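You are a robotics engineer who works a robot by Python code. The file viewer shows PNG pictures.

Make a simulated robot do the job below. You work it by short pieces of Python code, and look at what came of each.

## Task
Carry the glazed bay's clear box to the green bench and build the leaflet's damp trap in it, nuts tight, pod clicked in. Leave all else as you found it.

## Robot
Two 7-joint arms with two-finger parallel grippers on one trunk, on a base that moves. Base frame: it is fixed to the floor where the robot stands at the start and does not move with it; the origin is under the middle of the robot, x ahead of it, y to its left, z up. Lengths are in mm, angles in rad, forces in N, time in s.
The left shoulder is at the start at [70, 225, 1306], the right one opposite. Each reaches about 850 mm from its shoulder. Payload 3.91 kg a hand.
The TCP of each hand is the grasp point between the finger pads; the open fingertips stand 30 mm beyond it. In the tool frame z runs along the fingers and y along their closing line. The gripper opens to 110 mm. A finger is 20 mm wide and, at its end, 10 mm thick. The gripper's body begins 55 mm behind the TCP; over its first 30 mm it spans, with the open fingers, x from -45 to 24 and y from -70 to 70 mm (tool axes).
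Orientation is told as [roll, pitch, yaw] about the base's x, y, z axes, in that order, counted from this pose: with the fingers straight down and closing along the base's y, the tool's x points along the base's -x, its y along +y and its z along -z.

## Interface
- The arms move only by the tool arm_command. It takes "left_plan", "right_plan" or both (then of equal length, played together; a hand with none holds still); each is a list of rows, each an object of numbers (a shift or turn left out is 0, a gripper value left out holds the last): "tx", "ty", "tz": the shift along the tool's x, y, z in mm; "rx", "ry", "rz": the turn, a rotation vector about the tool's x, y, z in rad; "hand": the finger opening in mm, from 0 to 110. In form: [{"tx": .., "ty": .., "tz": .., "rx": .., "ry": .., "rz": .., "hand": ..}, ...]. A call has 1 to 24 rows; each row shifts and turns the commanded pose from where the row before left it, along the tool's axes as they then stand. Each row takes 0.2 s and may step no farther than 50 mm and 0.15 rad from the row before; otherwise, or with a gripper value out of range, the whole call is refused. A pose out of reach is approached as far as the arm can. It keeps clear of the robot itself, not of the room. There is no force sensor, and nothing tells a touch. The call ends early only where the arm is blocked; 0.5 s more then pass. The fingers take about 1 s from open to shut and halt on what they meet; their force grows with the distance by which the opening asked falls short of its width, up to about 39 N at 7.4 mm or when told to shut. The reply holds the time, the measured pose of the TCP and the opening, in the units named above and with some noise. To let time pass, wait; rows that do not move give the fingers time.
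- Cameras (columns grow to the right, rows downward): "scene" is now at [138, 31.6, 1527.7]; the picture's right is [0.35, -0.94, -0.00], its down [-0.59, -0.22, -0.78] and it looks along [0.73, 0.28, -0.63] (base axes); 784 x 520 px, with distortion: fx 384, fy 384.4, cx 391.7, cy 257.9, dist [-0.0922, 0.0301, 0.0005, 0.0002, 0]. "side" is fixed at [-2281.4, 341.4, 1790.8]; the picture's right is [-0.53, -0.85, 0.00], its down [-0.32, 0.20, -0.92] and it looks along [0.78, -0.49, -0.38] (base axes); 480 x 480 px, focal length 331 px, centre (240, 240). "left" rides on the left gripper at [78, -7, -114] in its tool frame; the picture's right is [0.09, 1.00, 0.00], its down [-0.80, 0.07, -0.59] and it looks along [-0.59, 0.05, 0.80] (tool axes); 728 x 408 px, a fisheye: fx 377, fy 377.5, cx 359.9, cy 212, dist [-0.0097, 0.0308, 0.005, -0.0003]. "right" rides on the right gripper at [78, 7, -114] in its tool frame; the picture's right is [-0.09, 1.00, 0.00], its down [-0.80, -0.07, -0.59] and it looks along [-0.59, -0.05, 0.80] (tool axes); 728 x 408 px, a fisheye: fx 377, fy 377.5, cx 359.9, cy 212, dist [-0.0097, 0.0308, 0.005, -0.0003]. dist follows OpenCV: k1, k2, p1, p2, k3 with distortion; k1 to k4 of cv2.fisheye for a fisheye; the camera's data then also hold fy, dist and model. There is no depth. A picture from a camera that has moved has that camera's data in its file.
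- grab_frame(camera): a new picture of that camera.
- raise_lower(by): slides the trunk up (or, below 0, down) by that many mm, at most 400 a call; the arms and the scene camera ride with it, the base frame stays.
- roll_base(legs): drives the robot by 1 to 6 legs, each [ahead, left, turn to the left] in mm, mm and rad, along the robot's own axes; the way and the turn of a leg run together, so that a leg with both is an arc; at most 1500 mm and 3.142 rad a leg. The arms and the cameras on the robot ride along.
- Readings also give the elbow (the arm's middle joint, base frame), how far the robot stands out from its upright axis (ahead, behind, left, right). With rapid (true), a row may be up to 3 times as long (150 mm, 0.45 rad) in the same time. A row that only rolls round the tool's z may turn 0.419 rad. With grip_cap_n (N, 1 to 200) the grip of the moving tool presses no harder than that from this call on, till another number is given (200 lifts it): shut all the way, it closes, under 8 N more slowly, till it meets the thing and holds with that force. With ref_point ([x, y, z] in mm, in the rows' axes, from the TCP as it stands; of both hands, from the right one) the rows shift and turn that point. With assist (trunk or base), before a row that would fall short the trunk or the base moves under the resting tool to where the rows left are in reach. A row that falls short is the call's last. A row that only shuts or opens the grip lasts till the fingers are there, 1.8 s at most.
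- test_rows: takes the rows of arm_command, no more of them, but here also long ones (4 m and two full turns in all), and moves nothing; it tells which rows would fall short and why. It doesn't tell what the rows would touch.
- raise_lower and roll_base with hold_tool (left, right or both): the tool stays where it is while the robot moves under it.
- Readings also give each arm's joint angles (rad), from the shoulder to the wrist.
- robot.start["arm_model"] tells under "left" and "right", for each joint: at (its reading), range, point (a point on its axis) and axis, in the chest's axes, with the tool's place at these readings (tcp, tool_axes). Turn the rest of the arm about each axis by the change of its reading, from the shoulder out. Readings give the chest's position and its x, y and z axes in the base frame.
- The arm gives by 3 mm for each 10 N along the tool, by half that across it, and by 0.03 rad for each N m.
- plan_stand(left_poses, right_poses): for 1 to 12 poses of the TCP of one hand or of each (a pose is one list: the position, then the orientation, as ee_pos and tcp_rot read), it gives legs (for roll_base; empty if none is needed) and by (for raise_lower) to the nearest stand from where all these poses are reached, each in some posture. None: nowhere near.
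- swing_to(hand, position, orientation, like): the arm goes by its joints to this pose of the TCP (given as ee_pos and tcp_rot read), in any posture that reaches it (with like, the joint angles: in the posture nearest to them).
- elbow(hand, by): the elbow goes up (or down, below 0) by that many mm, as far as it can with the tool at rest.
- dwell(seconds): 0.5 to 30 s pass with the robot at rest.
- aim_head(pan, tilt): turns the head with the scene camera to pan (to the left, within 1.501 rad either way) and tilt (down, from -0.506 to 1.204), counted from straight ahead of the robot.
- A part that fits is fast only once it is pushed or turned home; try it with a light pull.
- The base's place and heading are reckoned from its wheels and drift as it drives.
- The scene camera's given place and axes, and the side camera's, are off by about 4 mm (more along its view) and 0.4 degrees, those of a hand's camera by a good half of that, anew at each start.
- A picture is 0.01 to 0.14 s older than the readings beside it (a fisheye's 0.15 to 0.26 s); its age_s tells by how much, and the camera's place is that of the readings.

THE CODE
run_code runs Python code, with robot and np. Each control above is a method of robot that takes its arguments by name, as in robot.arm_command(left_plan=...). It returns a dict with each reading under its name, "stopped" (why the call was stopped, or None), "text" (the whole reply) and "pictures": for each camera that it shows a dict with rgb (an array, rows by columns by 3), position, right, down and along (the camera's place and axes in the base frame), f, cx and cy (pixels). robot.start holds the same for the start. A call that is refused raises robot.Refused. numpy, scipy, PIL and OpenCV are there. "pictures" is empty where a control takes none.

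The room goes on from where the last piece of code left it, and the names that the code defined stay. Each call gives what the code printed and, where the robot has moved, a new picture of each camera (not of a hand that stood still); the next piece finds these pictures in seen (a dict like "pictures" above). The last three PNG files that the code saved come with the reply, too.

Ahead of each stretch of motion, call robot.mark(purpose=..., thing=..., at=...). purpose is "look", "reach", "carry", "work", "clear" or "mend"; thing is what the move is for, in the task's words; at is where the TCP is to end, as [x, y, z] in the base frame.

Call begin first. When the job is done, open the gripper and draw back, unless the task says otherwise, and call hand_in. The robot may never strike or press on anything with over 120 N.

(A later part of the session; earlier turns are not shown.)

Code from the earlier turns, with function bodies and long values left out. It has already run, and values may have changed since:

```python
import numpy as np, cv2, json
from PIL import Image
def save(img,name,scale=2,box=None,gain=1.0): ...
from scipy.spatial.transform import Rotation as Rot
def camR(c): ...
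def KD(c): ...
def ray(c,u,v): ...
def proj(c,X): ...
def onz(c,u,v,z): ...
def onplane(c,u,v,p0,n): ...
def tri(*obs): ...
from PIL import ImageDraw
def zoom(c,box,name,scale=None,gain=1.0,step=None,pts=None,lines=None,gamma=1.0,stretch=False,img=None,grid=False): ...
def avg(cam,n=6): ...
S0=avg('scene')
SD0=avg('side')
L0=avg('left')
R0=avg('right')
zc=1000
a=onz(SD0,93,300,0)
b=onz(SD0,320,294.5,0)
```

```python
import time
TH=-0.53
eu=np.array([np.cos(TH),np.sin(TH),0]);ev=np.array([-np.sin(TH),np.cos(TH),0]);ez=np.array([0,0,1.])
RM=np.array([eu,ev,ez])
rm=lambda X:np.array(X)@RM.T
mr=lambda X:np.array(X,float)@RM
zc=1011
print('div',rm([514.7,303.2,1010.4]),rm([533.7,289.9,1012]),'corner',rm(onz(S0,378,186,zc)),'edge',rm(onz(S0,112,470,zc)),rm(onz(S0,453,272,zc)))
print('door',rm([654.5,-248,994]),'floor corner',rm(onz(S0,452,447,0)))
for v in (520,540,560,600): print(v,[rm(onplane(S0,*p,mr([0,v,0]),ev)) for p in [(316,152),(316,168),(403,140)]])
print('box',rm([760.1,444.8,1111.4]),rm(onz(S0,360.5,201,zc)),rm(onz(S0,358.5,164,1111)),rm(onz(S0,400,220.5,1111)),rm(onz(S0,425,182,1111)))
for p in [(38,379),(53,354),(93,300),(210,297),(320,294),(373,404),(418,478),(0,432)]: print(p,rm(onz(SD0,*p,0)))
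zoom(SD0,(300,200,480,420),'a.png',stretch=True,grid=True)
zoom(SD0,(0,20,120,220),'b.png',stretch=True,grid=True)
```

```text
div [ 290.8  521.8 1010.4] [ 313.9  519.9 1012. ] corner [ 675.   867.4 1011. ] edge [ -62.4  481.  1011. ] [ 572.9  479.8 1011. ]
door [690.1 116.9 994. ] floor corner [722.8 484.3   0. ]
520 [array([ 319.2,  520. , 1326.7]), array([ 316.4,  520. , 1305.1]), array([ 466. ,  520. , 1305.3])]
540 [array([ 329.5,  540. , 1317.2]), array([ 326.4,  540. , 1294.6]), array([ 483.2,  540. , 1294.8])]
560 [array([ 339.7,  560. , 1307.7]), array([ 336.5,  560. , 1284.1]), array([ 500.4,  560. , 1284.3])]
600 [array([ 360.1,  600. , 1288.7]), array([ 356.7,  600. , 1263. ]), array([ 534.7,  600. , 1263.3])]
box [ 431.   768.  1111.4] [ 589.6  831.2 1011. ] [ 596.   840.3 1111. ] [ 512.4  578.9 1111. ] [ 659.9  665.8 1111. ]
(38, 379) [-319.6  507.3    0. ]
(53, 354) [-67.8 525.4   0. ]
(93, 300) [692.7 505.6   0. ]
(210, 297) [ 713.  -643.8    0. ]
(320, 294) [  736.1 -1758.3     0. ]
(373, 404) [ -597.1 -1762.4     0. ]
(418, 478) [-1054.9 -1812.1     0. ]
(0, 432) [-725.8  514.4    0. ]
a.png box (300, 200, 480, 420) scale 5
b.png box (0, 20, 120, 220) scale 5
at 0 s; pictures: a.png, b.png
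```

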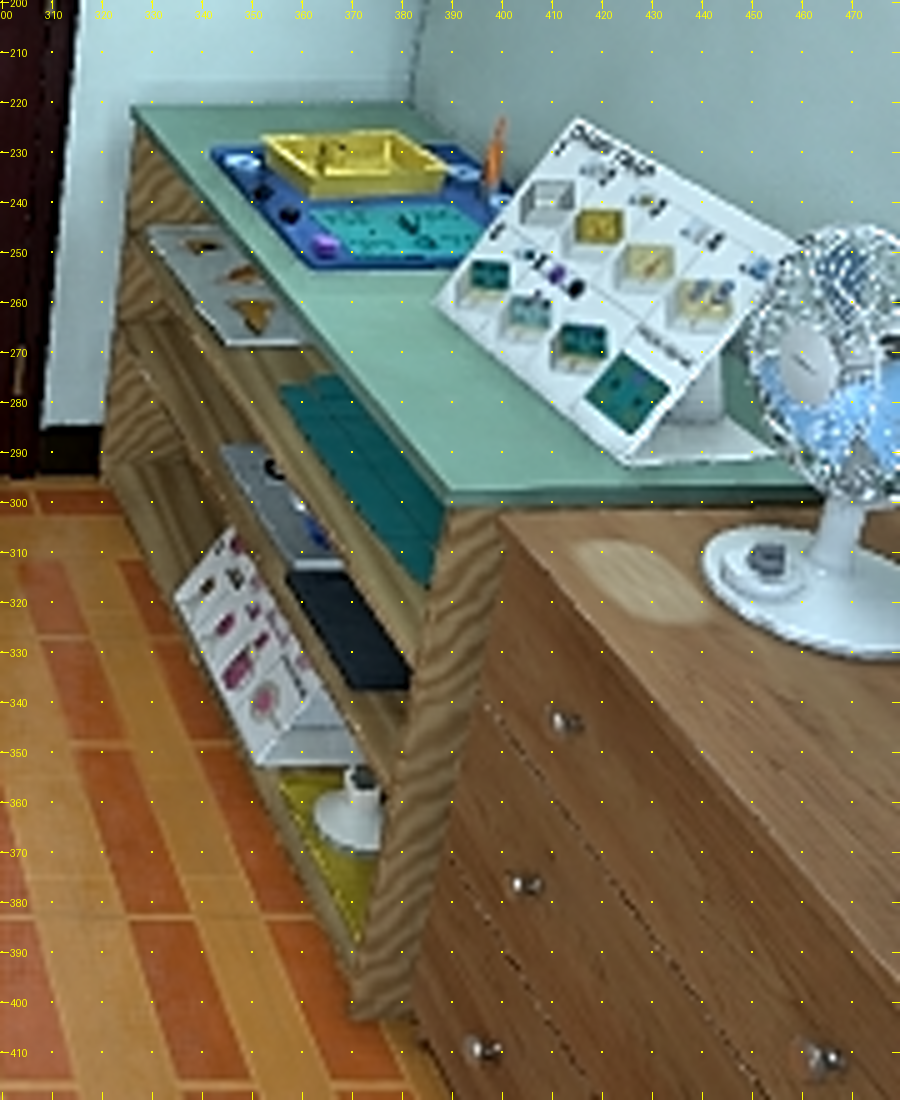

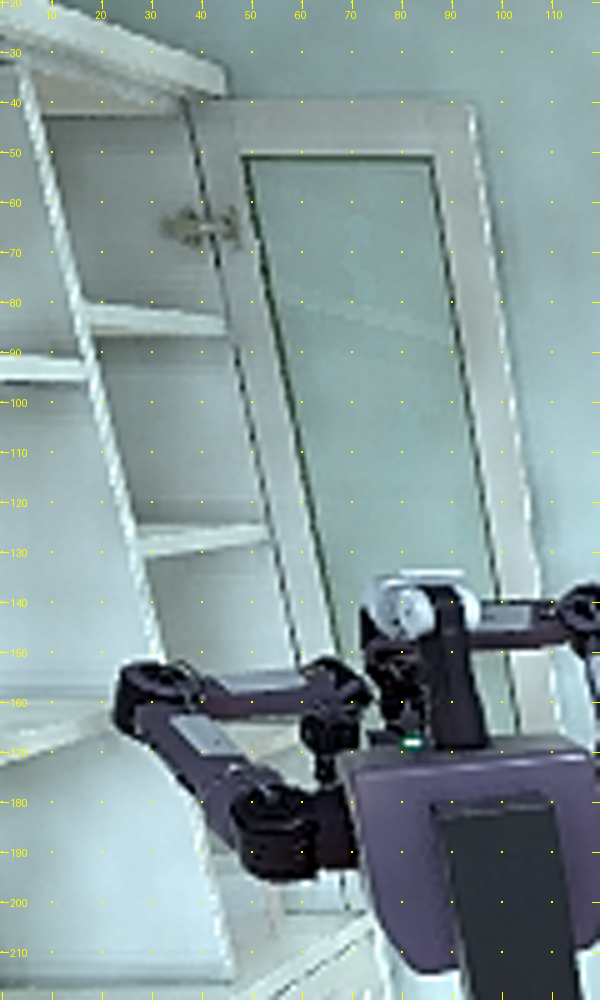

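```python
f=rm(onz(SD0,370,403,0));print('foot',f)
print(rm(onplane(SD0,389,297,mr(f),eu)), rm(onplane(SD0,326,220.7,mr([722,0,0]),eu)))
zb=rm(onplane(SD0,389,297,mr(f),eu))[2]
for n,p in dict(fl=(326,220.7),bl=(381,220.5),fr=(389,297),mat1=(341.5,229),mat2=(362,253),mat3=(393,229),leaf1=(386.5,260),leaf2=(425,292.5),leaf3=(456,291),tray1=(361,238.5),tray2=(388,237.5),lid1=(361,241),lid2=(388,241),lid3=(371,251),purple=(364.5,250),blk1=(357.5,244),blk2=(352,239),lb=(348,233)).items(): print(n,rm(onz(SD0,*p,zb)))
AM=robot.start['arm_model']
def fk_chest(h,q):
    m=AM[h];R=np.eye(3);t=np.zeros(3);pts=[];axs=[]
    for i in range(7):
        p=np.array(m['point'][i]);a=np.array(m['axis'][i]);a=a/np.linalg.norm(a)
        pts.append(R@p+t);axs.append(R@a)
        Ri=Rot.from_rotvec(a*(q[i]-m['at'][i])).as_matrix()
        t=t+R@(p-Ri@p);R=R@Ri
    return R@np.array(m['tcp'])+t,R@np.array(m['tool_axes']).T,np.array(pts),np.array(axs)
for h in('left','right'):
    p,R,pts,axs=fk_chest(h,np.zeros(7));print(h,p,'\n',R.round(2).tolist(),'\n',pts,'\n',axs.round(2).tolist())
```

```text
foot [ -588.9 -1746.1     0. ]
[ -588.9 -1731.9   798.3] [  722.  -1736.9   792.1]
fl [  704.1 -1731.4   798.3]
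bl [  694.6 -2237.    798.3]
fr [ -588.9 -1731.9   798.3]
mat1 [  485.1 -1805.4   798.3]
mat2 [   -6.3 -1798.6   798.3]
mat3 [  471.9 -2245.4   798.3]
leaf1 [ -125.  -1923.9   798.3]
leaf2 [ -548.4 -1957.2   798.3]
leaf3 [ -537.7 -2143.5   798.3]
tray1 [  267.  -1892.9   798.3]
tray2 [  281.6 -2116.7   798.3]
lid1 [  215.8 -1873.8   798.3]
lid2 [  209.5 -2084.4   798.3]
lid3 [   26.2 -1876.9   798.3]
purple [   45.2 -1836.4   798.3]
blk1 [  157.6 -1825.2   798.3]
blk2 [  258.8 -1817.8   798.3]
lb [  389.8 -1829.6   798.3]
left [  67.7  224.9 -849.3] 
 [[-1.0, 0.0, 0.0], [-0.0, 1.0, 0.0], [-0.0, 0.0, -1.0]] 
 [[  64.2  154.2    0.6]
 [  64.2  224.2    0.7]
 [  64.5  224.3  -89.3]
 [  85.4  224.5 -299.2]
 [  66.6  224.7 -584.3]
 [  67.   224.7 -659.3]
 [  67.2  224.8 -714.3]] 
 [[0.0, -1.0, -0.0], [1.0, 0.0, 0.0], [-0.0, -0.0, 1.0], [0.0, -1.0, -0.0], [1.0, 0.0, 0.0], [0.0, -1.0, -0.0], [-0.0, -0.0, 1.0]]
right [  68.  -225.2 -849.6] 
 [[-1.0, -0.0, 0.0], [-0.0, 1.0, 0.0], [-0.0, 0.0, -1.0]] 
 [[  64.2 -155.8    0.4]
 [  64.2 -225.8    0.3]
 [  64.6 -225.7  -89.6]
 [  85.5 -225.5 -299.5]
 [  66.8 -225.3 -584.6]
 [  67.2 -225.3 -659.6]
 [  67.4 -225.3 -714.6]] 
 [[0.0, -1.0, -0.0], [-1.0, -0.0, -0.0], [0.0, 0.0, -1.0], [0.0, -1.0, -0.0], [-1.0, -0.0, -0.0], [0.0, -1.0, -0.0], [0.0, 0.0, -1.0]]
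at 0 s; pictures: none, as the robot has not moved
```

```python
from scipy.optimize import least_squares
R0T=np.diag([-1.,1,-1])
def rpy2R(r): return Rot.from_euler('xyz',r).as_matrix()@R0T
def R2rpy(R): return Rot.from_matrix(R@R0T.T).as_euler('xyz')
Rz=lambda a:Rot.from_rotvec([0,0,a]).as_matrix()
def toolR(head,pitch_fwd=0.0,roll=0.0):
    "fingers down, leaned forward by pitch_fwd toward heading; roll about tool z"
    return Rz(head)@Rot.from_rotvec([0,-pitch_fwd,0]).as_matrix()@R0T@Rz(roll)
ST={'r':robot.start}
def chest_now():
    r=ST['r'];return np.array(r['chest position']),np.array(r['chest axes']).T
def chest_at(x,y,hd,z=1305.6):
    return np.array([x,y,z])+Rz(hd)@np.array([7.5,2.2,0]),Rz(hd)@np.array(robot.start['chest axes']).T
def fk(h,q,ch=None):
    c,C=ch or chest_now();p,R,pts,axs=fk_chest(h,q)
    return c+C@p,C@R,pts@C.T+c
def ik(h,p,R,q0,ch=None,w=0.02,margin=0.03,qref=None):
    rg=np.array(AM[h]['range']);qref=np.array(q0 if qref is None else qref)
    def f(q):
        P_,R_,_=fk(h,q,ch)
        return np.r_[(P_-p)/10,Rot.from_matrix(R.T@R_).as_rotvec()*20,w*(q-qref)]
    s=least_squares(f,np.clip(q0,rg[:,0]+margin+1e-3,rg[:,1]-margin-1e-3),bounds=(rg[:,0]+margin,rg[:,1]-margin))
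    return s.x,np.linalg.norm(s.fun[:3])*10,np.linalg.norm(s.fun[3:6])/20
for h in('left','right'):
    print(fk(h,robot.start[h+'_joint angles'])[0],robot.start[h+'_ee_pos'])
# room boxes (room frame lo,hi)
BOX={'counter':([-1500,470,0],[723,900,1011]),'handles':([-1500,440,550],[723,500,850]),'divider':([290,518,1011],[315,900,2200]),
 'shelf':([-1500,518,1300],[723,900,1330]),'shelf2':([-1500,518,1620],[723,900,1680]),'bayR':([673,518,1011],[723,900,2200]),'door':([665,110,990],[723,520,2200]),
 'wall':([720,-2500,0],[900,900,2500]),'back':([-1500,865,0],[900,1000,2500]),'bench':([-590,-2300,0],[723,-1730,800])}
def spheres(h,q,ch=None):
    p,R,pts=fk(h,q,ch);S_=[]
    for a,b,r in((pts[1],pts[3],58),(pts[3],pts[4],48),(pts[4],pts[5],48),(pts[5],pts[6],45)):
        for t in np.linspace(0,1,5): S_.append((*(a+(b-a)*t),r))
    S_.append((*pts[3],68))
    for l,r in(((0,0,-110),42),((-10,45,-78),36),((-10,-45,-78),36),((82,0,-118),32),((0,0,-20),22),((0,0,15),20)):
        S_.append((*(p+R@np.array(l)),r))
    return np.array(S_)
def clear(h,q,ch=None):
    S_=spheres(h,q,ch);X=rm(S_[:,:3]);best=(1e9,'',0)
    for n,(lo,hi) in BOX.items():
        d=np.linalg.norm(np.maximum(0,np.maximum(np.array(lo)-X,X-np.array(hi))),axis=1)-S_[:,3]
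        if d.min()<best[0]:best=(round(d.min()),n,int(d.argmin()))
    return best
G=mr([505,600,1095]);
f2=lambda q:np.round(q,2).tolist()
for (u,v,hd) in[(250,-100,60),(250,-30,60),(300,-50,75),(330,-50,90),(250,0,70),(200,0,50),(300,-100,80)]:
    b=mr([u,v,0]);ch=chest_at(b[0],b[1],np.radians(hd)+TH)
    print((u,v,hd),'start-pose clear',[clear(h,robot.start[h+'_joint angles'],ch) for h in('left','right')])
    for nm,roll,q0 in(('down',0,[0.6,0.3,0,1.3,0,-1,0]),('up camtop',np.pi,[2.0,0.2,-2.3,1.2,-.5,0.3,0]),('up camunder',0,[2.0,0.2,-2.0,1.2,-.5,0.3,2.8])):
        q,e,er=ik('right',G,toolR(1.38,np.pi/4,roll),q0,ch);print('   ',nm,f2(q),round(e,1),round(er,2),clear('right',q,ch),rm(fk('right',q,ch)[2][3]))
```

```text
[ 520.8  109.6 1168.1] [524.4, 110.6, 1165.4]
[ 439.    12.4 1263.6] [443.1, 11.8, 1261.7]
(250, -100, 60) start-pose clear [(60, 'shelf', 22), (34, 'door', 20)]
    down [1.05, -0.37, -0.02, 0.65, -0.46, -1.01, -0.1] 0.0 0.0 (36, 'shelf', 14) [ 511.1  123.9 1185.3]
    up camtop [1.8, -0.21, -2.54, 0.72, -0.07, 0.44, -0.76] 0.0 0.0 (32, 'shelf', 24) [ 560.4  135.6 1355. ]
    up camunder [1.76, -0.17, -2.39, 0.71, -0.21, 0.43, 2.22] 0.0 0.0 (29, 'door', 20) [ 568.1  134.5 1347.7]
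(250, -30, 60) start-pose clear [(-4, 'shelf', 19), (-6, 'door', 20)]
    down [0.74, -0.37, -0.03, 1.16, -0.66, -1.23, 0.03] 0.0 0.0 (36, 'shelf', 14) [ 486.5  151.3 1113.6]
    up camtop [2.01, -0.03, -2.51, 1.23, -0.06, 0.21, -0.76] 0.0 0.0 (-4, 'door', 20) [ 601.4  170.9 1418.6]
    up camunder [1.93, 0.06, -2.32, 1.22, -0.24, 0.19, 2.2] 0.0 0.0 (-29, 'door', 20) [ 626.5  165.8 1397.9]
(300, -50, 75) start-pose clear [(-21, 'divider', 22), (-12, 'door', 20)]
    down [0.59, -0.34, 0.08, 1.45, -0.39, -1.35, -0.18] 0.0 0.0 (36, 'shelf', 14) [ 485.3  155.8 1081.8]
    up camtop [2.09, 0.23, -2.54, 1.47, -0.17, 0.04, -0.74] 0.0 0.0 (-60, 'door', 20) [ 657.3  201.4 1438.9]
    up camunder [2.01, 0.32, -2.37, 1.46, -0.3, 0.02, 2.26] 0.0 0.0 (-68, 'door', 20) [ 682.9  198.5 1415.9]
(330, -50, 90) start-pose clear [(2, 'shelf', 19), (25, 'door', 20)]
    down [0.47, -0.28, 0.25, 1.73, -0.3, -1.45, -0.27] 0.0 0.0 (36, 'shelf', 14) [ 474.8  169.3 1056.1]
    up camtop [2.18, 0.62, -2.54, 1.73, -0.33, -0.13, -0.83] 0.0 0.0 (-68, 'door', 20) [ 719.3  236.1 1436. ]
    up camunder [2.15, 0.66, -2.48, 1.73, -0.37, -0.14, 2.28] 0.0 0.0 (-68, 'wall', 20) [ 727.5  235.2 1426.3]
(250, 0, 70) start-pose clear [(-45, 'shelf', 18), (21, 'door', 20)]
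    down [0.57, -0.37, 0.2, 1.52, -0.8, -1.42, 0.03] 0.0 0.0 (36, 'shelf', 14) [ 443.2  184.6 1079.7]
    up camtop [2.13, 0.31, -2.54, 1.59, -0.13, 0.04, -0.84] 0.0 0.0 (-49, 'door', 20) [ 646.2  202.2 1445.9]
    up camunder [2.05, 0.4, -2.37, 1.58, -0.27, 0.02, 2.18] 0.0 0.0 (-68, 'door', 20) [ 670.9  196.3 1421.9]
(200, 0, 50) start-pose clear [(3, 'shelf', 19), (37, 'door', 20)]
    down [0.86, -0.37, -0.09, 0.97, -0.85, -1.12, 0.16] 0.0 0.0 (34, 'door', 9) [ 476.8  154.1 1139. ]
    up camtop [1.96, -0.13, -2.5, 1.11, 0.0, 0.32, -0.82] 0.0 0.0 (32, 'shelf', 24) [ 558.6  157.8 1403.8]
    up camunder [1.89, -0.05, -2.31, 1.11, -0.18, 0.31, 2.13] 0.0 0.0 (18, 'door', 20) [ 579.2  151.3 1386.7]
(300, -100, 80) start-pose clear [(38, 'divider', 14), (8, 'door', 20)]
    down [0.71, -0.25, 0.15, 1.3, -0.4, -1.29, -0.15] 0.0 0.0 (36, 'shelf', 14) [ 498.9  146.4 1098. ]
    up camtop [2.03, 0.27, -2.54, 1.32, -0.19, 0.11, -0.78] 0.0 0.0 (-51, 'door', 20) [ 647.9  184.8 1420.1]
    up camunder [1.97, 0.34, -2.4, 1.31, -0.3, 0.09, 2.25] 0.0 0.0 (-68, 'door', 20) [ 665.4  183.  1404. ]
at 0 s; pictures: none, as the robot has not moved
```

```python
def pathcheck(h,qa,qb,ch=None,n=11):
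    pa,pb=fk(h,qa,ch)[0],fk(h,qb,ch)[0]
    for t in np.linspace(0,1,n):
        q=np.array(qa)+(np.array(qb)-np.array(qa))*t;p,R,pts=fk(h,q,ch)
        s=np.clip((p-pa)@(pb-pa)/((pb-pa)@(pb-pa)),0,1)
        print(round(t,1),p,'dev',round(np.linalg.norm(p-pa-s*(pb-pa))),'elbow',pts[3],'z_t',f2(R[:,2]),clear(h,q,ch))
qR0=robot.start['right_joint angles'];qL0=robot.start['left_joint angles']
pR=np.array([470,-260,1090.]);RR=toolR(0.45,np.pi/4)
qR,e,er=ik('right',pR,RR,[0,0.1,0,2,0,-1.3,0]);print(f2(qR),e,er);pathcheck('right',qR0,qR)
pL=np.array([330,230,950.]);RL=toolR(0,0.15)
qL,e,er=ik('left',pL,RL,[-.3,0.15,0,2,0,-1.6,0]);print(f2(qL),e,er);pathcheck('left',qL0,qL)
```

```text
[0.16, -0.37, 0.32, 2.31, 0.63, -1.84, -1.42] 0.0005296979812796272 6.625822060771821e-06
0.0 [ 439.    12.4 1263.6] dev 0 elbow [ 286.7 -243.5 1514.1] z_t [0.0, 0.0, -1.0] (206, 'shelf', 22)
0.1 [ 406.3  122.2 1224.9] dev 121 elbow [ 325.1 -227.9 1466.1] z_t [0.04, 0.25, -0.97] (169, 'shelf', 22)
0.2 [ 344.9  229.  1243.9] dev 237 elbow [ 352.2 -213.1 1410.9] z_t [-0.02, 0.59, -0.81] (124, 'shelf', 23)
0.3 [ 289.9  297.8 1328.3] dev 328 elbow [ 366.9 -199.3 1351.2] z_t [-0.08, 0.88, -0.46] (84, 'shelf', 26)
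0.4 [ 282.9  302.6 1450.5] dev 379 elbow [ 368.5 -186.4 1289.7] z_t [-0.03, 1.0, -0.0] (137, 'shelf', 26)
0.5 [ 342.1  238.3 1554.6] dev 381 elbow [ 357.1 -174.4 1229.1] z_t [0.22, 0.9, 0.37] (120, 'shelf2', 26)
0.6 [ 446.3  122.5 1585.3] dev 340 elbow [ 332.9 -163.  1172.1] z_t [0.58, 0.65, 0.49] (154, 'divider', 26)
0.7 [ 545.4  -12.1 1520. ] dev 279 elbow [ 296.9 -152.3 1121.4] z_t [0.88, 0.38, 0.28] (160, 'door', 26)
0.8 [ 590.  -131.9 1381.3] dev 229 elbow [ 250.6 -141.9 1079.5] z_t [0.97, 0.21, -0.11] (58, 'door', 26)
0.9 [ 559.8 -215.7 1221. ] dev 132 elbow [ 195.9 -131.7 1048.8] z_t [0.85, 0.19, -0.49] (44, 'door', 26)
1.0 [ 470. -260. 1090.] dev 0 elbow [ 135.6 -121.6 1031. ] z_t [0.64, 0.31, -0.71] (130, 'door', 26)
[-0.45, 0.01, -0.0, 2.39, 0.05, -1.79, -0.04] 7.80310186164295e-05 3.4511075485005556e-07
0.0 [ 520.8  109.6 1168.1] dev 0 elbow [ 320.7  322.3 1441.9] z_t [0.0, -0.0, -1.0] (68, 'shelf', 20)
0.1 [ 500.    12.2 1104.7] dev 117 elbow [ 349.6  310.6 1379.2] z_t [0.05, -0.17, -0.98] (20, 'shelf', 20)
0.2 [ 461.7  -86.5 1079.9] dev 222 elbow [ 362.1  299.5 1310.7] z_t [0.07, -0.42, -0.9] (9, 'shelf', 20)
0.3 [ 426.9 -166.2 1097.4] dev 300 elbow [ 357.2  288.9 1240.4] z_t [0.11, -0.67, -0.74] (38, 'shelf', 20)
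0.4 [ 416.8 -208.4 1142.1] dev 336 elbow [ 335.   279.  1172.8] z_t [0.22, -0.83, -0.52] (99, 'shelf', 20)
0.5 [ 438.8 -202.8 1184.7] dev 323 elbow [ 296.4  269.7 1112.1] z_t [0.4, -0.85, -0.34] (66, 'counter', 20)
0.6 [ 479.8 -149.9 1195.7] dev 264 elbow [ 243.4  260.9 1062.3] z_t [0.61, -0.73, -0.29] (64, 'counter', 20)
0.7 [ 511.1  -61.4 1160.8] dev 171 elbow [ 179.1  252.7 1026.7] z_t [0.75, -0.52, -0.4] (94, 'counter', 20)
0.8 [ 502.9   44.3 1089.2] dev 96 elbow [ 107.3  244.8 1008.1] z_t [0.72, -0.28, -0.63] (137, 'counter', 20)
0.9 [ 440.2  146.9 1008.3] dev 55 elbow [  32.2  237.2 1007.9] z_t [0.5, -0.09, -0.86] (76, 'counter', 22)
1.0 [330. 230. 950.] dev 0 elbow [ -41.2  229.7 1026.9] z_t [0.15, -0.0, -0.99] (33, 'counter', 22)
at 0 s; pictures: none, as the robot has not moved
```

```python
from scipy.spatial.transform import Slerp
from scipy.interpolate import CubicSpline, PchipInterpolator
CMD={}
def meas(h,r=None):
    r=r or ST['r'];return np.array(r[h+'_ee_pos'],float),rpy2R(r[h+'_tcp_rot'])
def sync(h=None):
    for k in([h] if h else['left','right']): CMD[k]=meas(k)
sync()
def upd(r,show=True):
    if 'left_ee_pos' in r: ST['r']=r
    if show: status()
    return r
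def status():
    r=ST['r']
    print('t',r['clock'],'stopped',r['stopped'],'base',r['robot x, y, heading'],'chest',r['chest position'],'head',r['head pan, tilt'])
    for h in('left','right'): print(' ',h,r[h+'_ee_pos'],r[h+'_tcp_rot'],'w',r[h+'_width'],'q',f2(r[h+'_joint angles']),'elbow',r[h+'_elbow'])
def sample_path(poses,vmax=45,wmax=0.13,n=None,ease=True,blend=0.0):
    "poses: list of (p,R); returns poses per row"
    ps=np.array([p for p,_ in poses],float);Rs=Rot.from_matrix([R for _,R in poses])
    seg=[max(np.linalg.norm(ps[i+1]-ps[i])/vmax,(Rs[i].inv()*Rs[i+1]).magnitude()/wmax,1e-6) for i in range(len(ps)-1)]
    s=np.r_[0,np.cumsum(seg)];T=s[-1]
    if n is None: n=max(1,int(np.ceil(T+(1.5 if ease and T>1.5 else 0))))
    if ease and n>=3:
        wts=np.ones(n);wts[0]=wts[-1]=0.45
        if n>=6: wts[1]=wts[-2]=0.85
    else: wts=np.ones(n)
    tt=np.clip(np.cumsum(wts)/wts.sum()*T,0,T)
    if len(ps)>2 and blend: pp=PchipInterpolator(s,ps)(tt)
    else: pp=np.array([np.interp(tt,s,ps[:,k]) for k in range(3)]).T
    RR_=Slerp(s,Rs)(tt).as_matrix()
    return list(zip(pp,RR_))
def to_rows(start,samples,hand=None):
    p,R=start;rows=[]
    for i,(p2,R2) in enumerate(samples):
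        t=R.T@(p2-p);r=Rot.from_matrix(R.T@R2).as_rotvec()
        row=dict(tx=float(t[0]),ty=float(t[1]),tz=float(t[2]),rx=float(r[0]),ry=float(r[1]),rz=float(r[2]))
        if hand is not None:
            hv=hand[i] if isinstance(hand,(list,np.ndarray)) else hand
            if hv is not None: row['hand']=float(hv)
        rows.append(row);p,R=p2,R2
    return rows
def plan(h,targets,hand=None,**kw):
    if isinstance(targets,tuple): targets=[targets]
    tg=[];Rl=CMD[h][1]
    for p,R in targets:
        Rl=Rl if R is None else R;tg.append((np.array(p,float),Rl))
    n=kw.pop('n',None)
    while True:
        sm=sample_path([CMD[h]]+tg,n=n,**kw);rows=to_rows(CMD[h],sm,hand)
        if all(np.linalg.norm([r['tx'],r['ty'],r['tz']])<=49.5 and np.linalg.norm([r['rx'],r['ry'],r['rz']])<=0.149 for r in rows):break
        n=len(rows)+1
    return rows,sm
def run(plans,show=True,**kw):
    "plans: {hand:(rows,samples)}"
    n=max(len(v[0]) for v in plans.values())
    full={h:v[0]+[{'tx':0.0}]*(n-len(v[0])) for h,v in plans.items()}
    k=int(np.ceil(n/24));sz=int(np.ceil(n/k))
    for i in range(0,n,sz):
        r=robot.arm_command(**{h+'_plan':v[i:i+sz] for h,v in full.items()},**kw);upd(r,False)
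        if r['stopped']: print('STOPPED',r['text']);sync();status();return r
    for h,v in plans.items():
        CMD[h]=v[1][-1];p,R=meas(h)
        if show: print(h,'err',p-CMD[h][0],np.round(Rot.from_matrix(R@CMD[h][1].T).as_rotvec(),3).tolist())
    ex=[l for l in r['text'].split('\n') if ':' not in l or not any(l.startswith(k) for k in('clock','left_','right_','trunk','robot x','stands','chest','head'))]
    if show:
        print(ex);status()
    return r
def move(h,targets,hand=None,cap=None,show=True,**kw):
    ex={} if cap is None else {'grip_cap_n':cap}
    return run({h:plan(h,targets,hand,**kw)},show,**ex)
def test(h,targets,**kw):
    rows,sm=plan(h,targets,**kw)
    r=robot.test_rows(**{h+'_plan':rows[:24]});print(len(rows),r['text'])
pR=np.array([490,-230,1140.]);RR=toolR(0.3,np.pi/4)
test('right',(pR,RR))
print(R2rpy(RR).round(3).tolist())
```

```text
8 every row is in reach
[0.0, -0.785, 0.3]
at 0 s; pictures: scene, side
```

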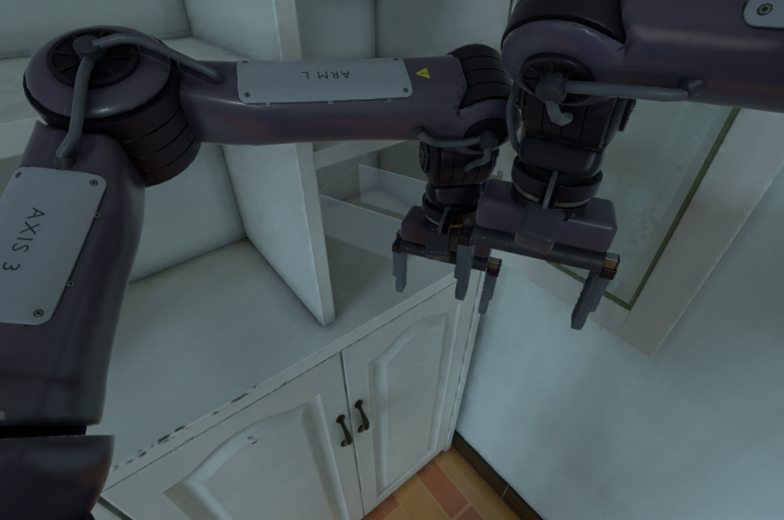

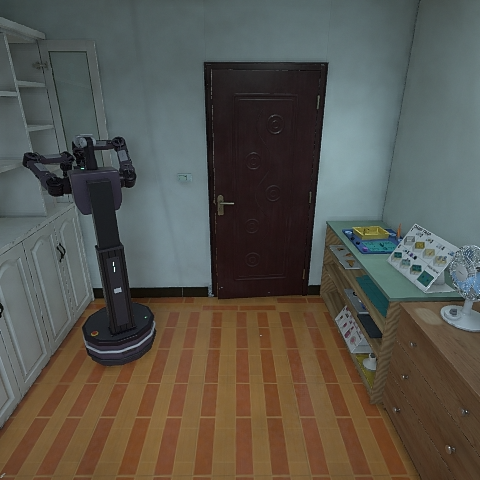

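```python
robot.mark(purpose='reach',thing='clear box',at=pR.tolist())
r=move('right',(pR,RR),hand=50)
```

```text
right err [-2.4 -1.5  1.3] [-0.002, 0.004, -0.003]
["right joints allow a turn about the tool's z of: [0.873, -5.061]"]
t 2.7 stopped None base [-0.9, -1.1, 0.001] chest [4.0, -0.9, 1306.9] head [0.361, 0.675]
  left [524.1, 108.5, 1166.1] [-0.001, 0.001, 0.001] w 110.2 q [2.09, 0.39, -1.93, 1.5, -1.46, 0.49, 2.62] elbow [321.6, 322.7, 1441.1]
  right [487.6, -231.5, 1141.3] [-0.001, -0.781, 0.298] w 49.7 q [2.24, 1.38, -2.15, 2.34, -0.9, -0.33, 2.14] elbow [136.2, -514.1, 1343.1]
at 3 s; pictures: scene, right, side
```

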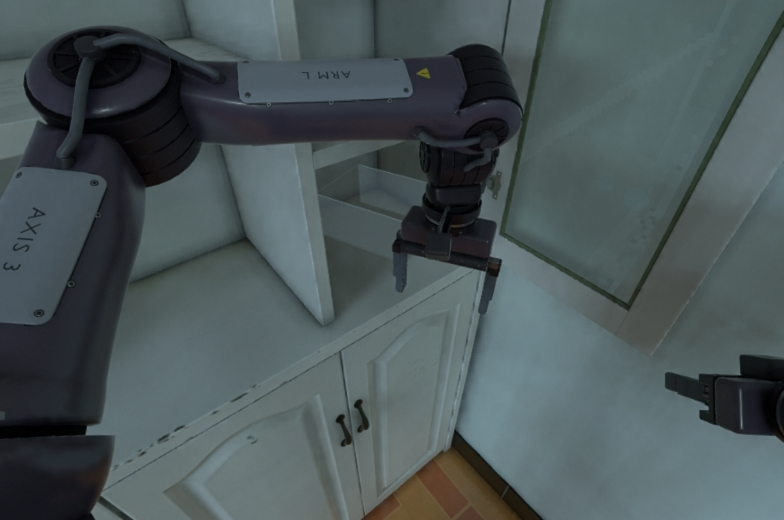

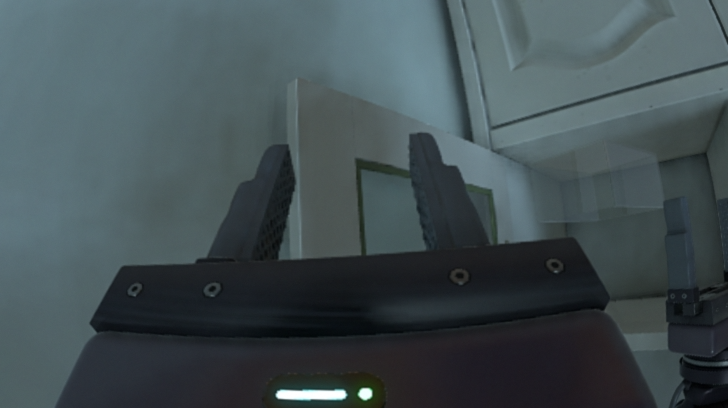

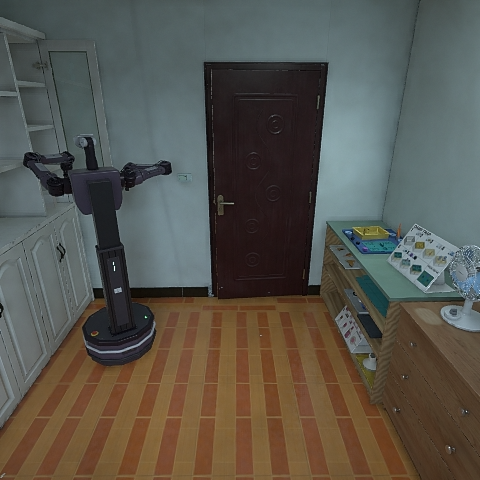

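```python
R1=avg('right');S1=avg('scene')
zoom(R1,(500,110,700,250),'a.png',stretch=True,grid=True)
zoom(S1,(290,130,540,320),'b.png',stretch=True,grid=True)
def ik_elbow(h,p,R,q0,ez_,ch=None):
    rg=np.array(AM[h]['range'])
    def f(q):
        P_,R_,pts=fk(h,q,ch)
        return np.r_[(P_-p)/10,Rot.from_matrix(R.T@R_).as_rotvec()*20,(pts[3][2]-ez_)/200]
    s=least_squares(f,np.clip(q0,rg[:,0]+.011,rg[:,1]-.011),bounds=(rg[:,0]+.01,rg[:,1]-.01));return s.x,np.linalg.norm(s.fun[:6])
q=np.array(ST['r']['right_joint angles'])
for z in range(1340,1000,-30):
    q,e=ik_elbow('right',pR,RR,q,z);print(z,f2(q),round(e,2),fk('right',q)[2][3])
```

```text
a.png box (500, 110, 700, 250) scale 7
b.png box (290, 130, 540, 320) scale 5
1340 [2.13, 1.36, -2.06, 2.31, -0.89, -0.33, 2.12] 0.0 [ 140.3 -516.6 1340. ]
1310 [1.6, 1.39, -1.49, 2.31, -0.98, -0.36, 2.08] 0.0 [ 142.3 -518.  1310. ]
1280 [1.1, 1.35, -0.95, 2.3, -1.08, -0.4, 2.05] 0.0 [ 145.3 -516.  1280. ]
1250 [0.8, 1.28, -0.61, 2.29, -1.17, -0.43, 2.02] 0.0 [ 149.1 -510.6 1250. ]
1220 [0.63, 1.18, -0.39, 2.28, -1.27, -0.47, 1.99] 0.0 [ 154.  -501.4 1220. ]
1190 [0.54, 1.08, -0.25, 2.27, -1.38, -0.51, 1.96] 0.0 [ 160.2 -488.  1190. ]
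1160 [0.5, 1.0, -0.17, 2.26, -1.46, -0.55, 1.94] 0.01 [ 165.1 -476.2 1169.9]
1130 [0.5, 0.99, -0.17, 2.26, -1.46, -0.55, 1.94] 0.03 [ 164.8 -475.9 1169.2]
1100 [0.49, 0.99, -0.17, 2.26, -1.46, -0.55, 1.94] 0.06 [ 164.5 -475.6 1168.4]
1070 [0.49, 0.99, -0.16, 2.26, -1.46, -0.55, 1.93] 0.08 [ 164.2 -475.2 1167.6]
1040 [0.48, 0.99, -0.16, 2.26, -1.46, -0.55, 1.93] 0.1 [ 164.  -474.9 1166.8]
1010 [0.48, 0.98, -0.16, 2.26, -1.46, -0.55, 1.93] 0.13 [ 163.7 -474.6 1166.1]
at 3 s; pictures: a.png, b.png
```

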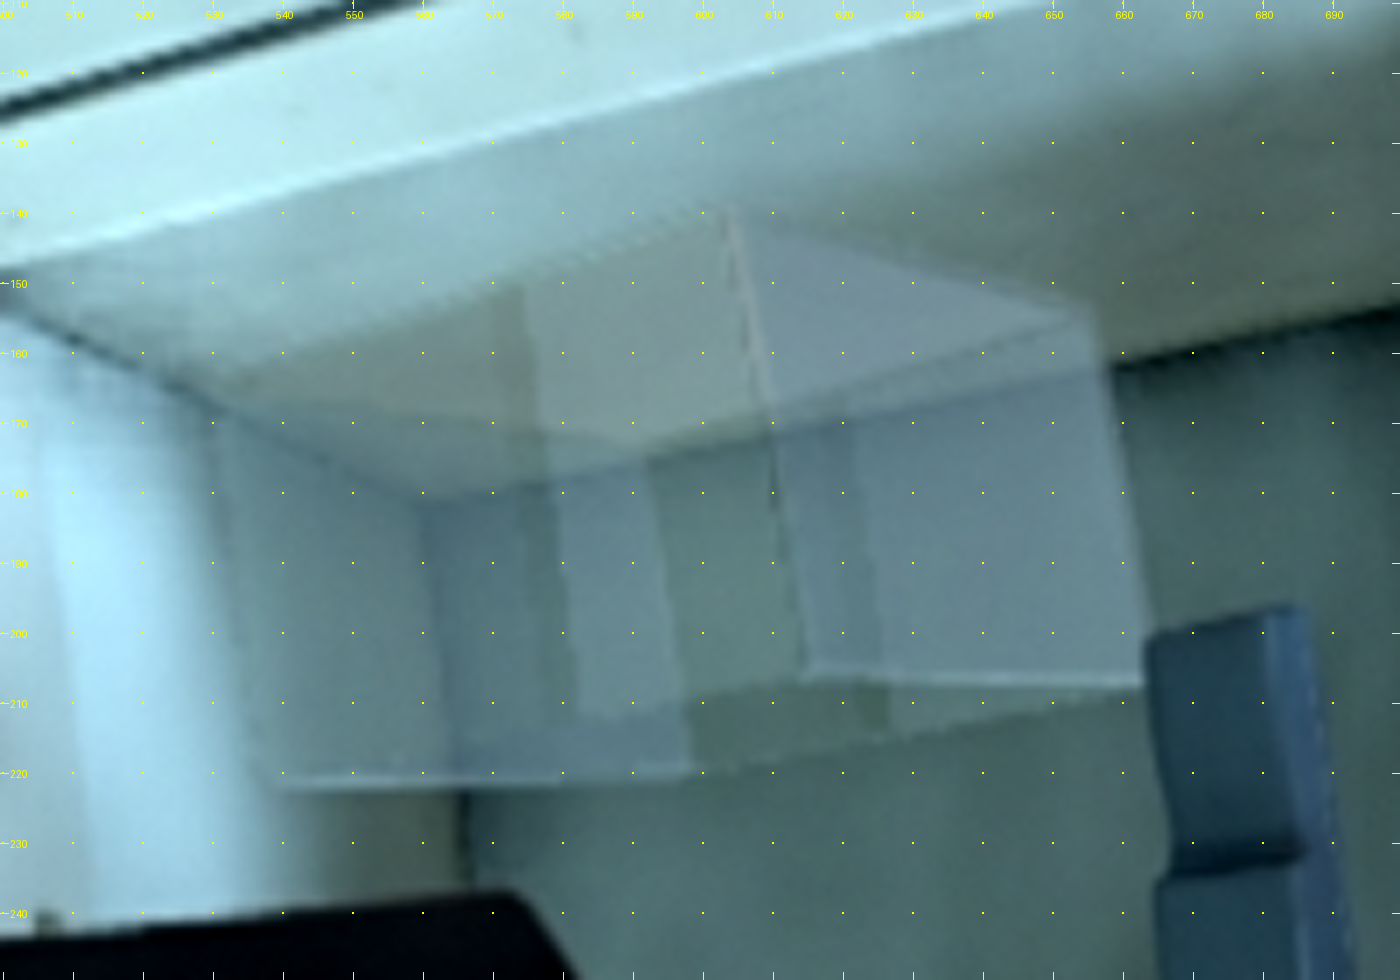

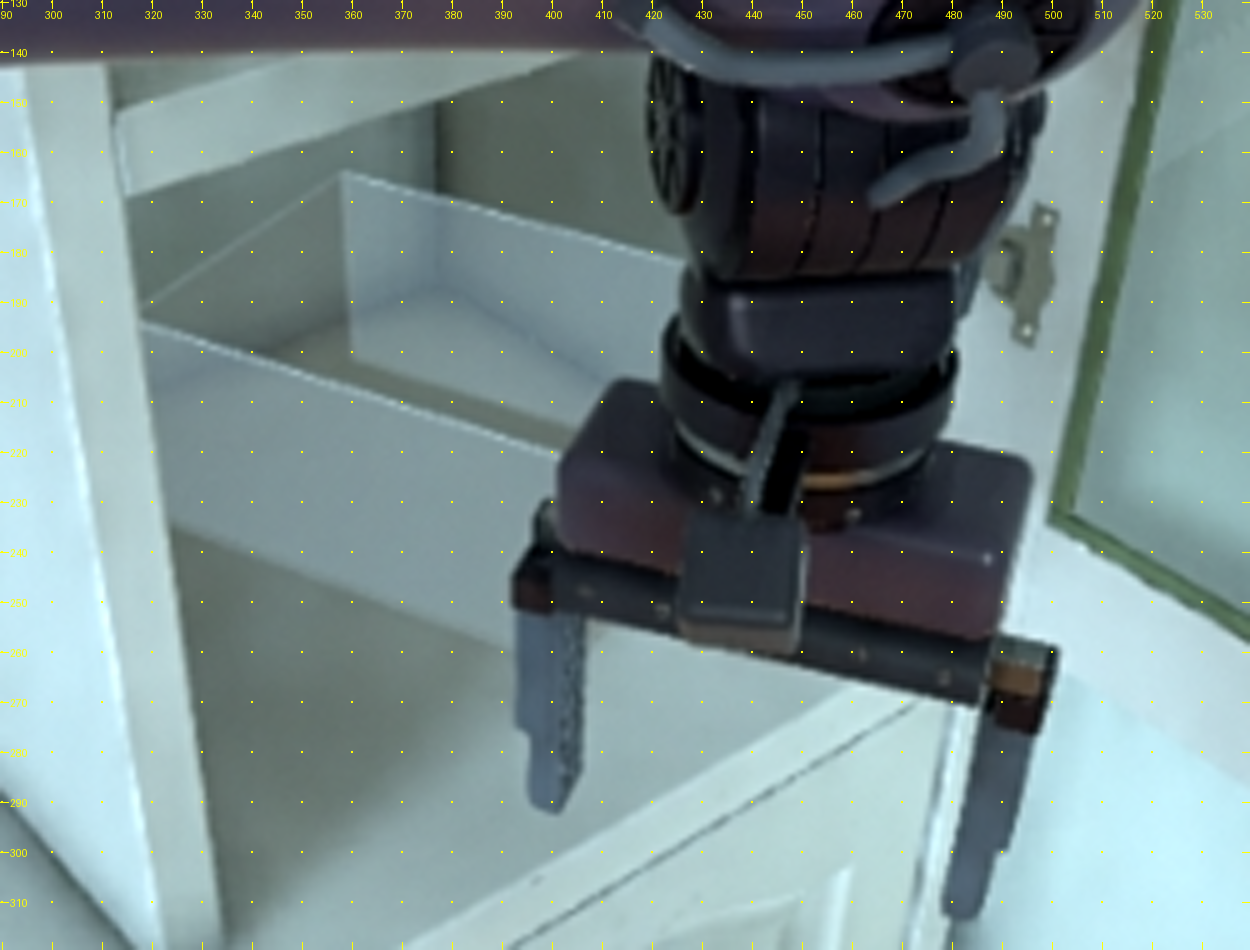

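```python
def boxc(x):
    cx,cy,yaw,Lb,Wb,Hb,z0=x;a=np.array([np.cos(yaw),np.sin(yaw),0]);l=np.array([-np.sin(yaw),np.cos(yaw),0]);c=np.array([cx,cy,z0])
    return {fb+lr+tb:c+a*Lb/2*(1 if fb=='B' else -1)+l*Wb/2*(1 if lr=='L' else -1)+ez*Hb*(tb=='t') for fb in'FB' for lr in'LR' for tb in'tb'}
def boxlines(c,x,n=8):
    C=boxc(x);out=[]
    ks=list(C)
    for i,a in enumerate(ks):
        for b in ks[i+1:]:
            if sum(p!=q for p,q in zip(a,b))==1: out.append(proj(c,np.linspace(C[a],C[b],n)))
    return out
def linedist(c,A,B,uv):
    pp=proj(c,np.linspace(A,B,40));i=np.clip(np.argmin(np.linalg.norm(pp-uv,axis=1)),1,38);d=pp[i+1]-pp[i-1];d/=np.linalg.norm(d)
    e=np.array(uv)-pp[i];return e[0]*d[1]-e[1]*d[0]
obs=[(R1,'FLb',604.5,139.5),(R1,'FLt',614.5,206.5),(R1,'BLb',655,154),(R1,'BRt',598,220),(R1,'BRb',592,173),(S1,'BRt',358,164),(S1,'BRb',360,201),(R0,'BLt',669,299),(L0,'BLt',630,362)]
lobs=[(S1,'FLt','BLt',319,194.3),(S1,'FLt','BLt',400,220.3),(S1,'FLb','BLb',325,234.5),(S1,'FLb','BLb',390,258.5),(S1,'FRt','BRt',425,182),(S1,'BLt','BRt',320,189)]
def f(x):
    C=boxc(x)
    return np.r_[np.concatenate([proj(c,C[k])[0]-(u,v) for c,k,u,v in obs]),[linedist(c,C[a],C[b],(u,v)) for c,a,b,u,v in lobs],(x[6]-1011)/2]
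s=least_squares(f,[820,320,1.38,200,170,100,1011]);XB=s.x;print(f2(XB),s.fun.round(1))
for k,v in boxc(XB).items():print(k,v,rm(v))
zoom(R1,(500,110,700,250),'a.png',stretch=True,lines=boxlines(R1,XB))
```

```text
[837.6, 329.49, 1.42, 223.4, 172.76, 105.05, 1003.25] [-1.   1.4  0.7 -0.1  2.   1.6 -0.   1.  -0.8  2.3 -0.9  1.  -0.7  0.3  0.8  1.1 -1.2  1.9 -2.3 -1.1 -1.4 -0.6 -0.2  1.4 -3.9]
FLt [ 735.3  232.2 1108.3] [ 517.   572.  1108.3]
FLb [ 735.3  232.2 1003.2] [ 517.   572.  1003.2]
FRt [ 906.   206.  1108.3] [ 677.6  635.7 1108.3]
FRb [ 906.   206.  1003.2] [ 677.6  635.7 1003.2]
BLt [ 769.2  453.  1108.3] [ 434.7  779.7 1108.3]
BLb [ 769.2  453.  1003.2] [ 434.7  779.7 1003.2]
BRt [ 940.   426.8 1108.3] [ 595.3  843.4 1108.3]
BRb [ 940.   426.8 1003.2] [ 595.3  843.4 1003.2]
a.png box (500, 110, 700, 250) scale 7
at 3 s; pictures: a.png
```

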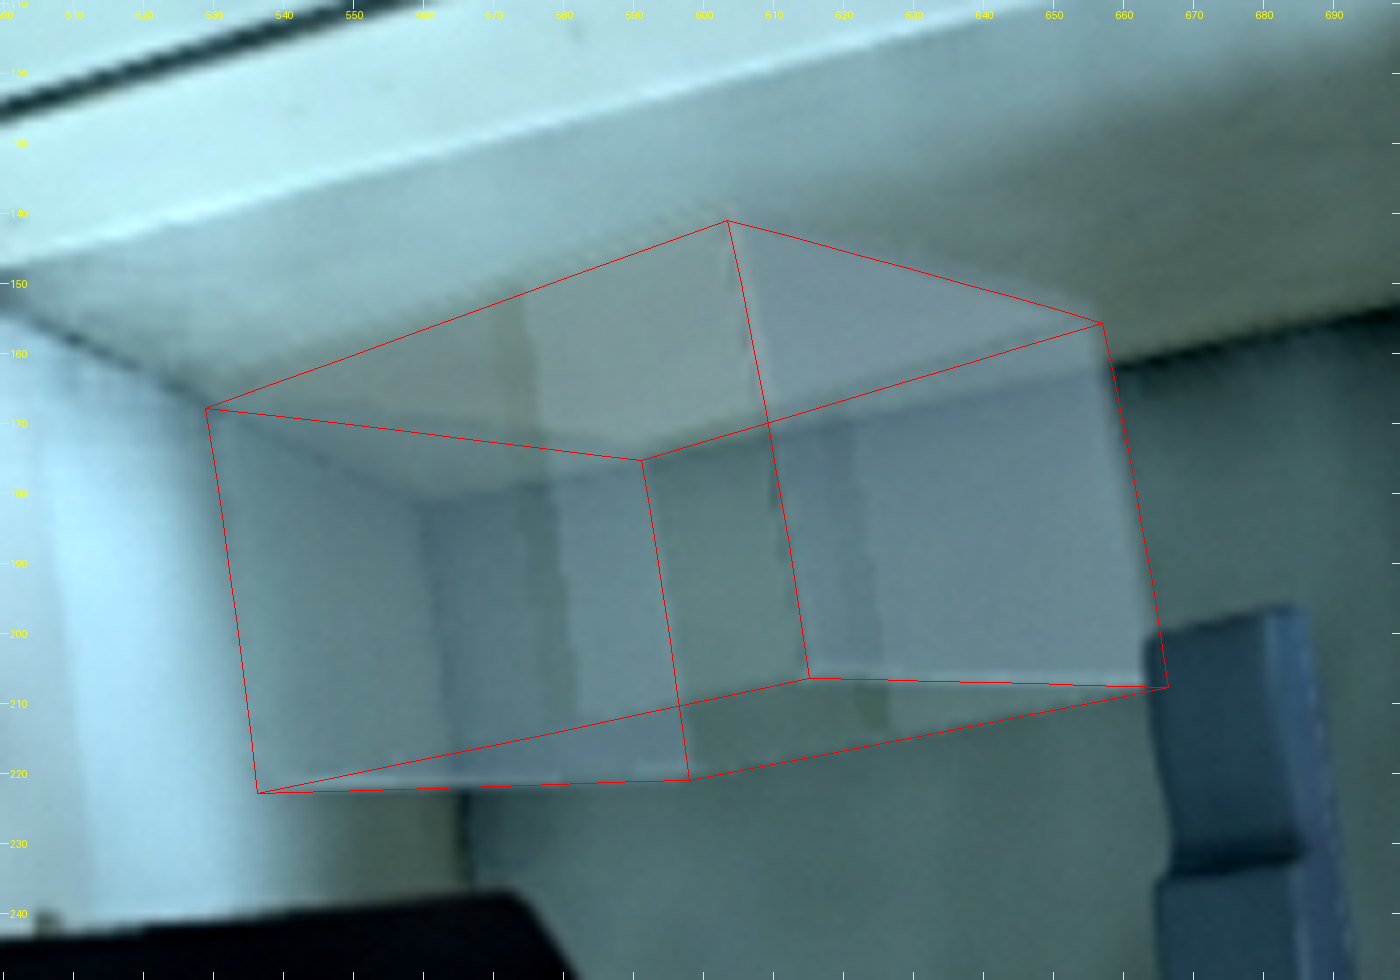

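```python
def jac(h,q):
    p,R,pts,axs=fk_chest(h,q)
    return np.r_[np.cross(axs,p-pts).T/1000,axs.T],p,R,pts
def sim(h,q0,samples,ch=None,qn=None,kn=0.0,W=None,sub=4):
    c,C=ch or chest_now();q=np.array(q0,float);rg=np.array(AM[h]['range']);out=[]
    p0,R0_,_=fk(h,q,(c,C));prev=(p0,R0_)
    for p,R in samples:
        for t in np.linspace(0,1,sub+1)[1:]:
            pt=prev[0]+(p-prev[0])*t;Rt=Rot.from_rotvec(Rot.from_matrix(R@prev[1].T).as_rotvec()*t).as_matrix()@prev[1]
            for it in range(4):
                J,pc,Rc,_=jac(h,q);e=np.r_[(C.T@(pt-c)-pc)/1000,Rot.from_matrix(C.T@Rt@Rc.T).as_rotvec()]
                free=np.ones(7)
                for k in range(3):
                    Jf=J*free;Jp=Jf.T@np.linalg.inv(Jf@Jf.T+1e-5*np.eye(6));dq=Jp@e
                    if qn is not None and it==0: dq+=free*((np.eye(7)-Jp@Jf)@(free*kn*(np.array(qn)-q)))
                    bad=((q+dq<rg[:,0]+.005)|(q+dq>rg[:,1]-.005))&(free>0)
                    if not bad.any():break
                    free[bad]=0
                q=np.clip(q+dq,rg[:,0]+.005,rg[:,1]-.005)
        prev=(p,R);out.append(q.copy())
    return out
sm=sample_path([meas('right',robot.start),(pR,RR)])
print('actual',ST['r']['right_joint angles'])
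q=sim('right',qR0,sm)[-1];print('pinv',f2(q),fk('right',q)[2][3])
mid=np.mean(AM['right']['range'],1)
for kn in(0.02,0.05,0.1):
    q=sim('right',qR0,sm,qn=mid,kn=kn)[-1];print('mid',kn,f2(q),fk('right',q)[2][3])
```

```text
actual [2.236, 1.375, -2.152, 2.342, -0.899, -0.326, 2.142]
pinv [2.26, 1.34, -2.2, 2.32, -0.86, -0.33, 2.13] [ 139.8 -515.5 1349.6]
mid 0.02 [1.56, 1.39, -1.46, 2.31, -0.99, -0.36, 2.08] [ 142.5 -518.  1308.1]
mid 0.05 [1.21, 1.37, -1.07, 2.3, -1.05, -0.39, 2.06] [ 144.4 -516.8 1287.6]
mid 0.1 [0.96, 1.33, -0.79, 2.3, -1.12, -0.41, 2.04] [ 146.7 -514.3 1268. ]
at 3 s; pictures: none, as the robot has not moved
```

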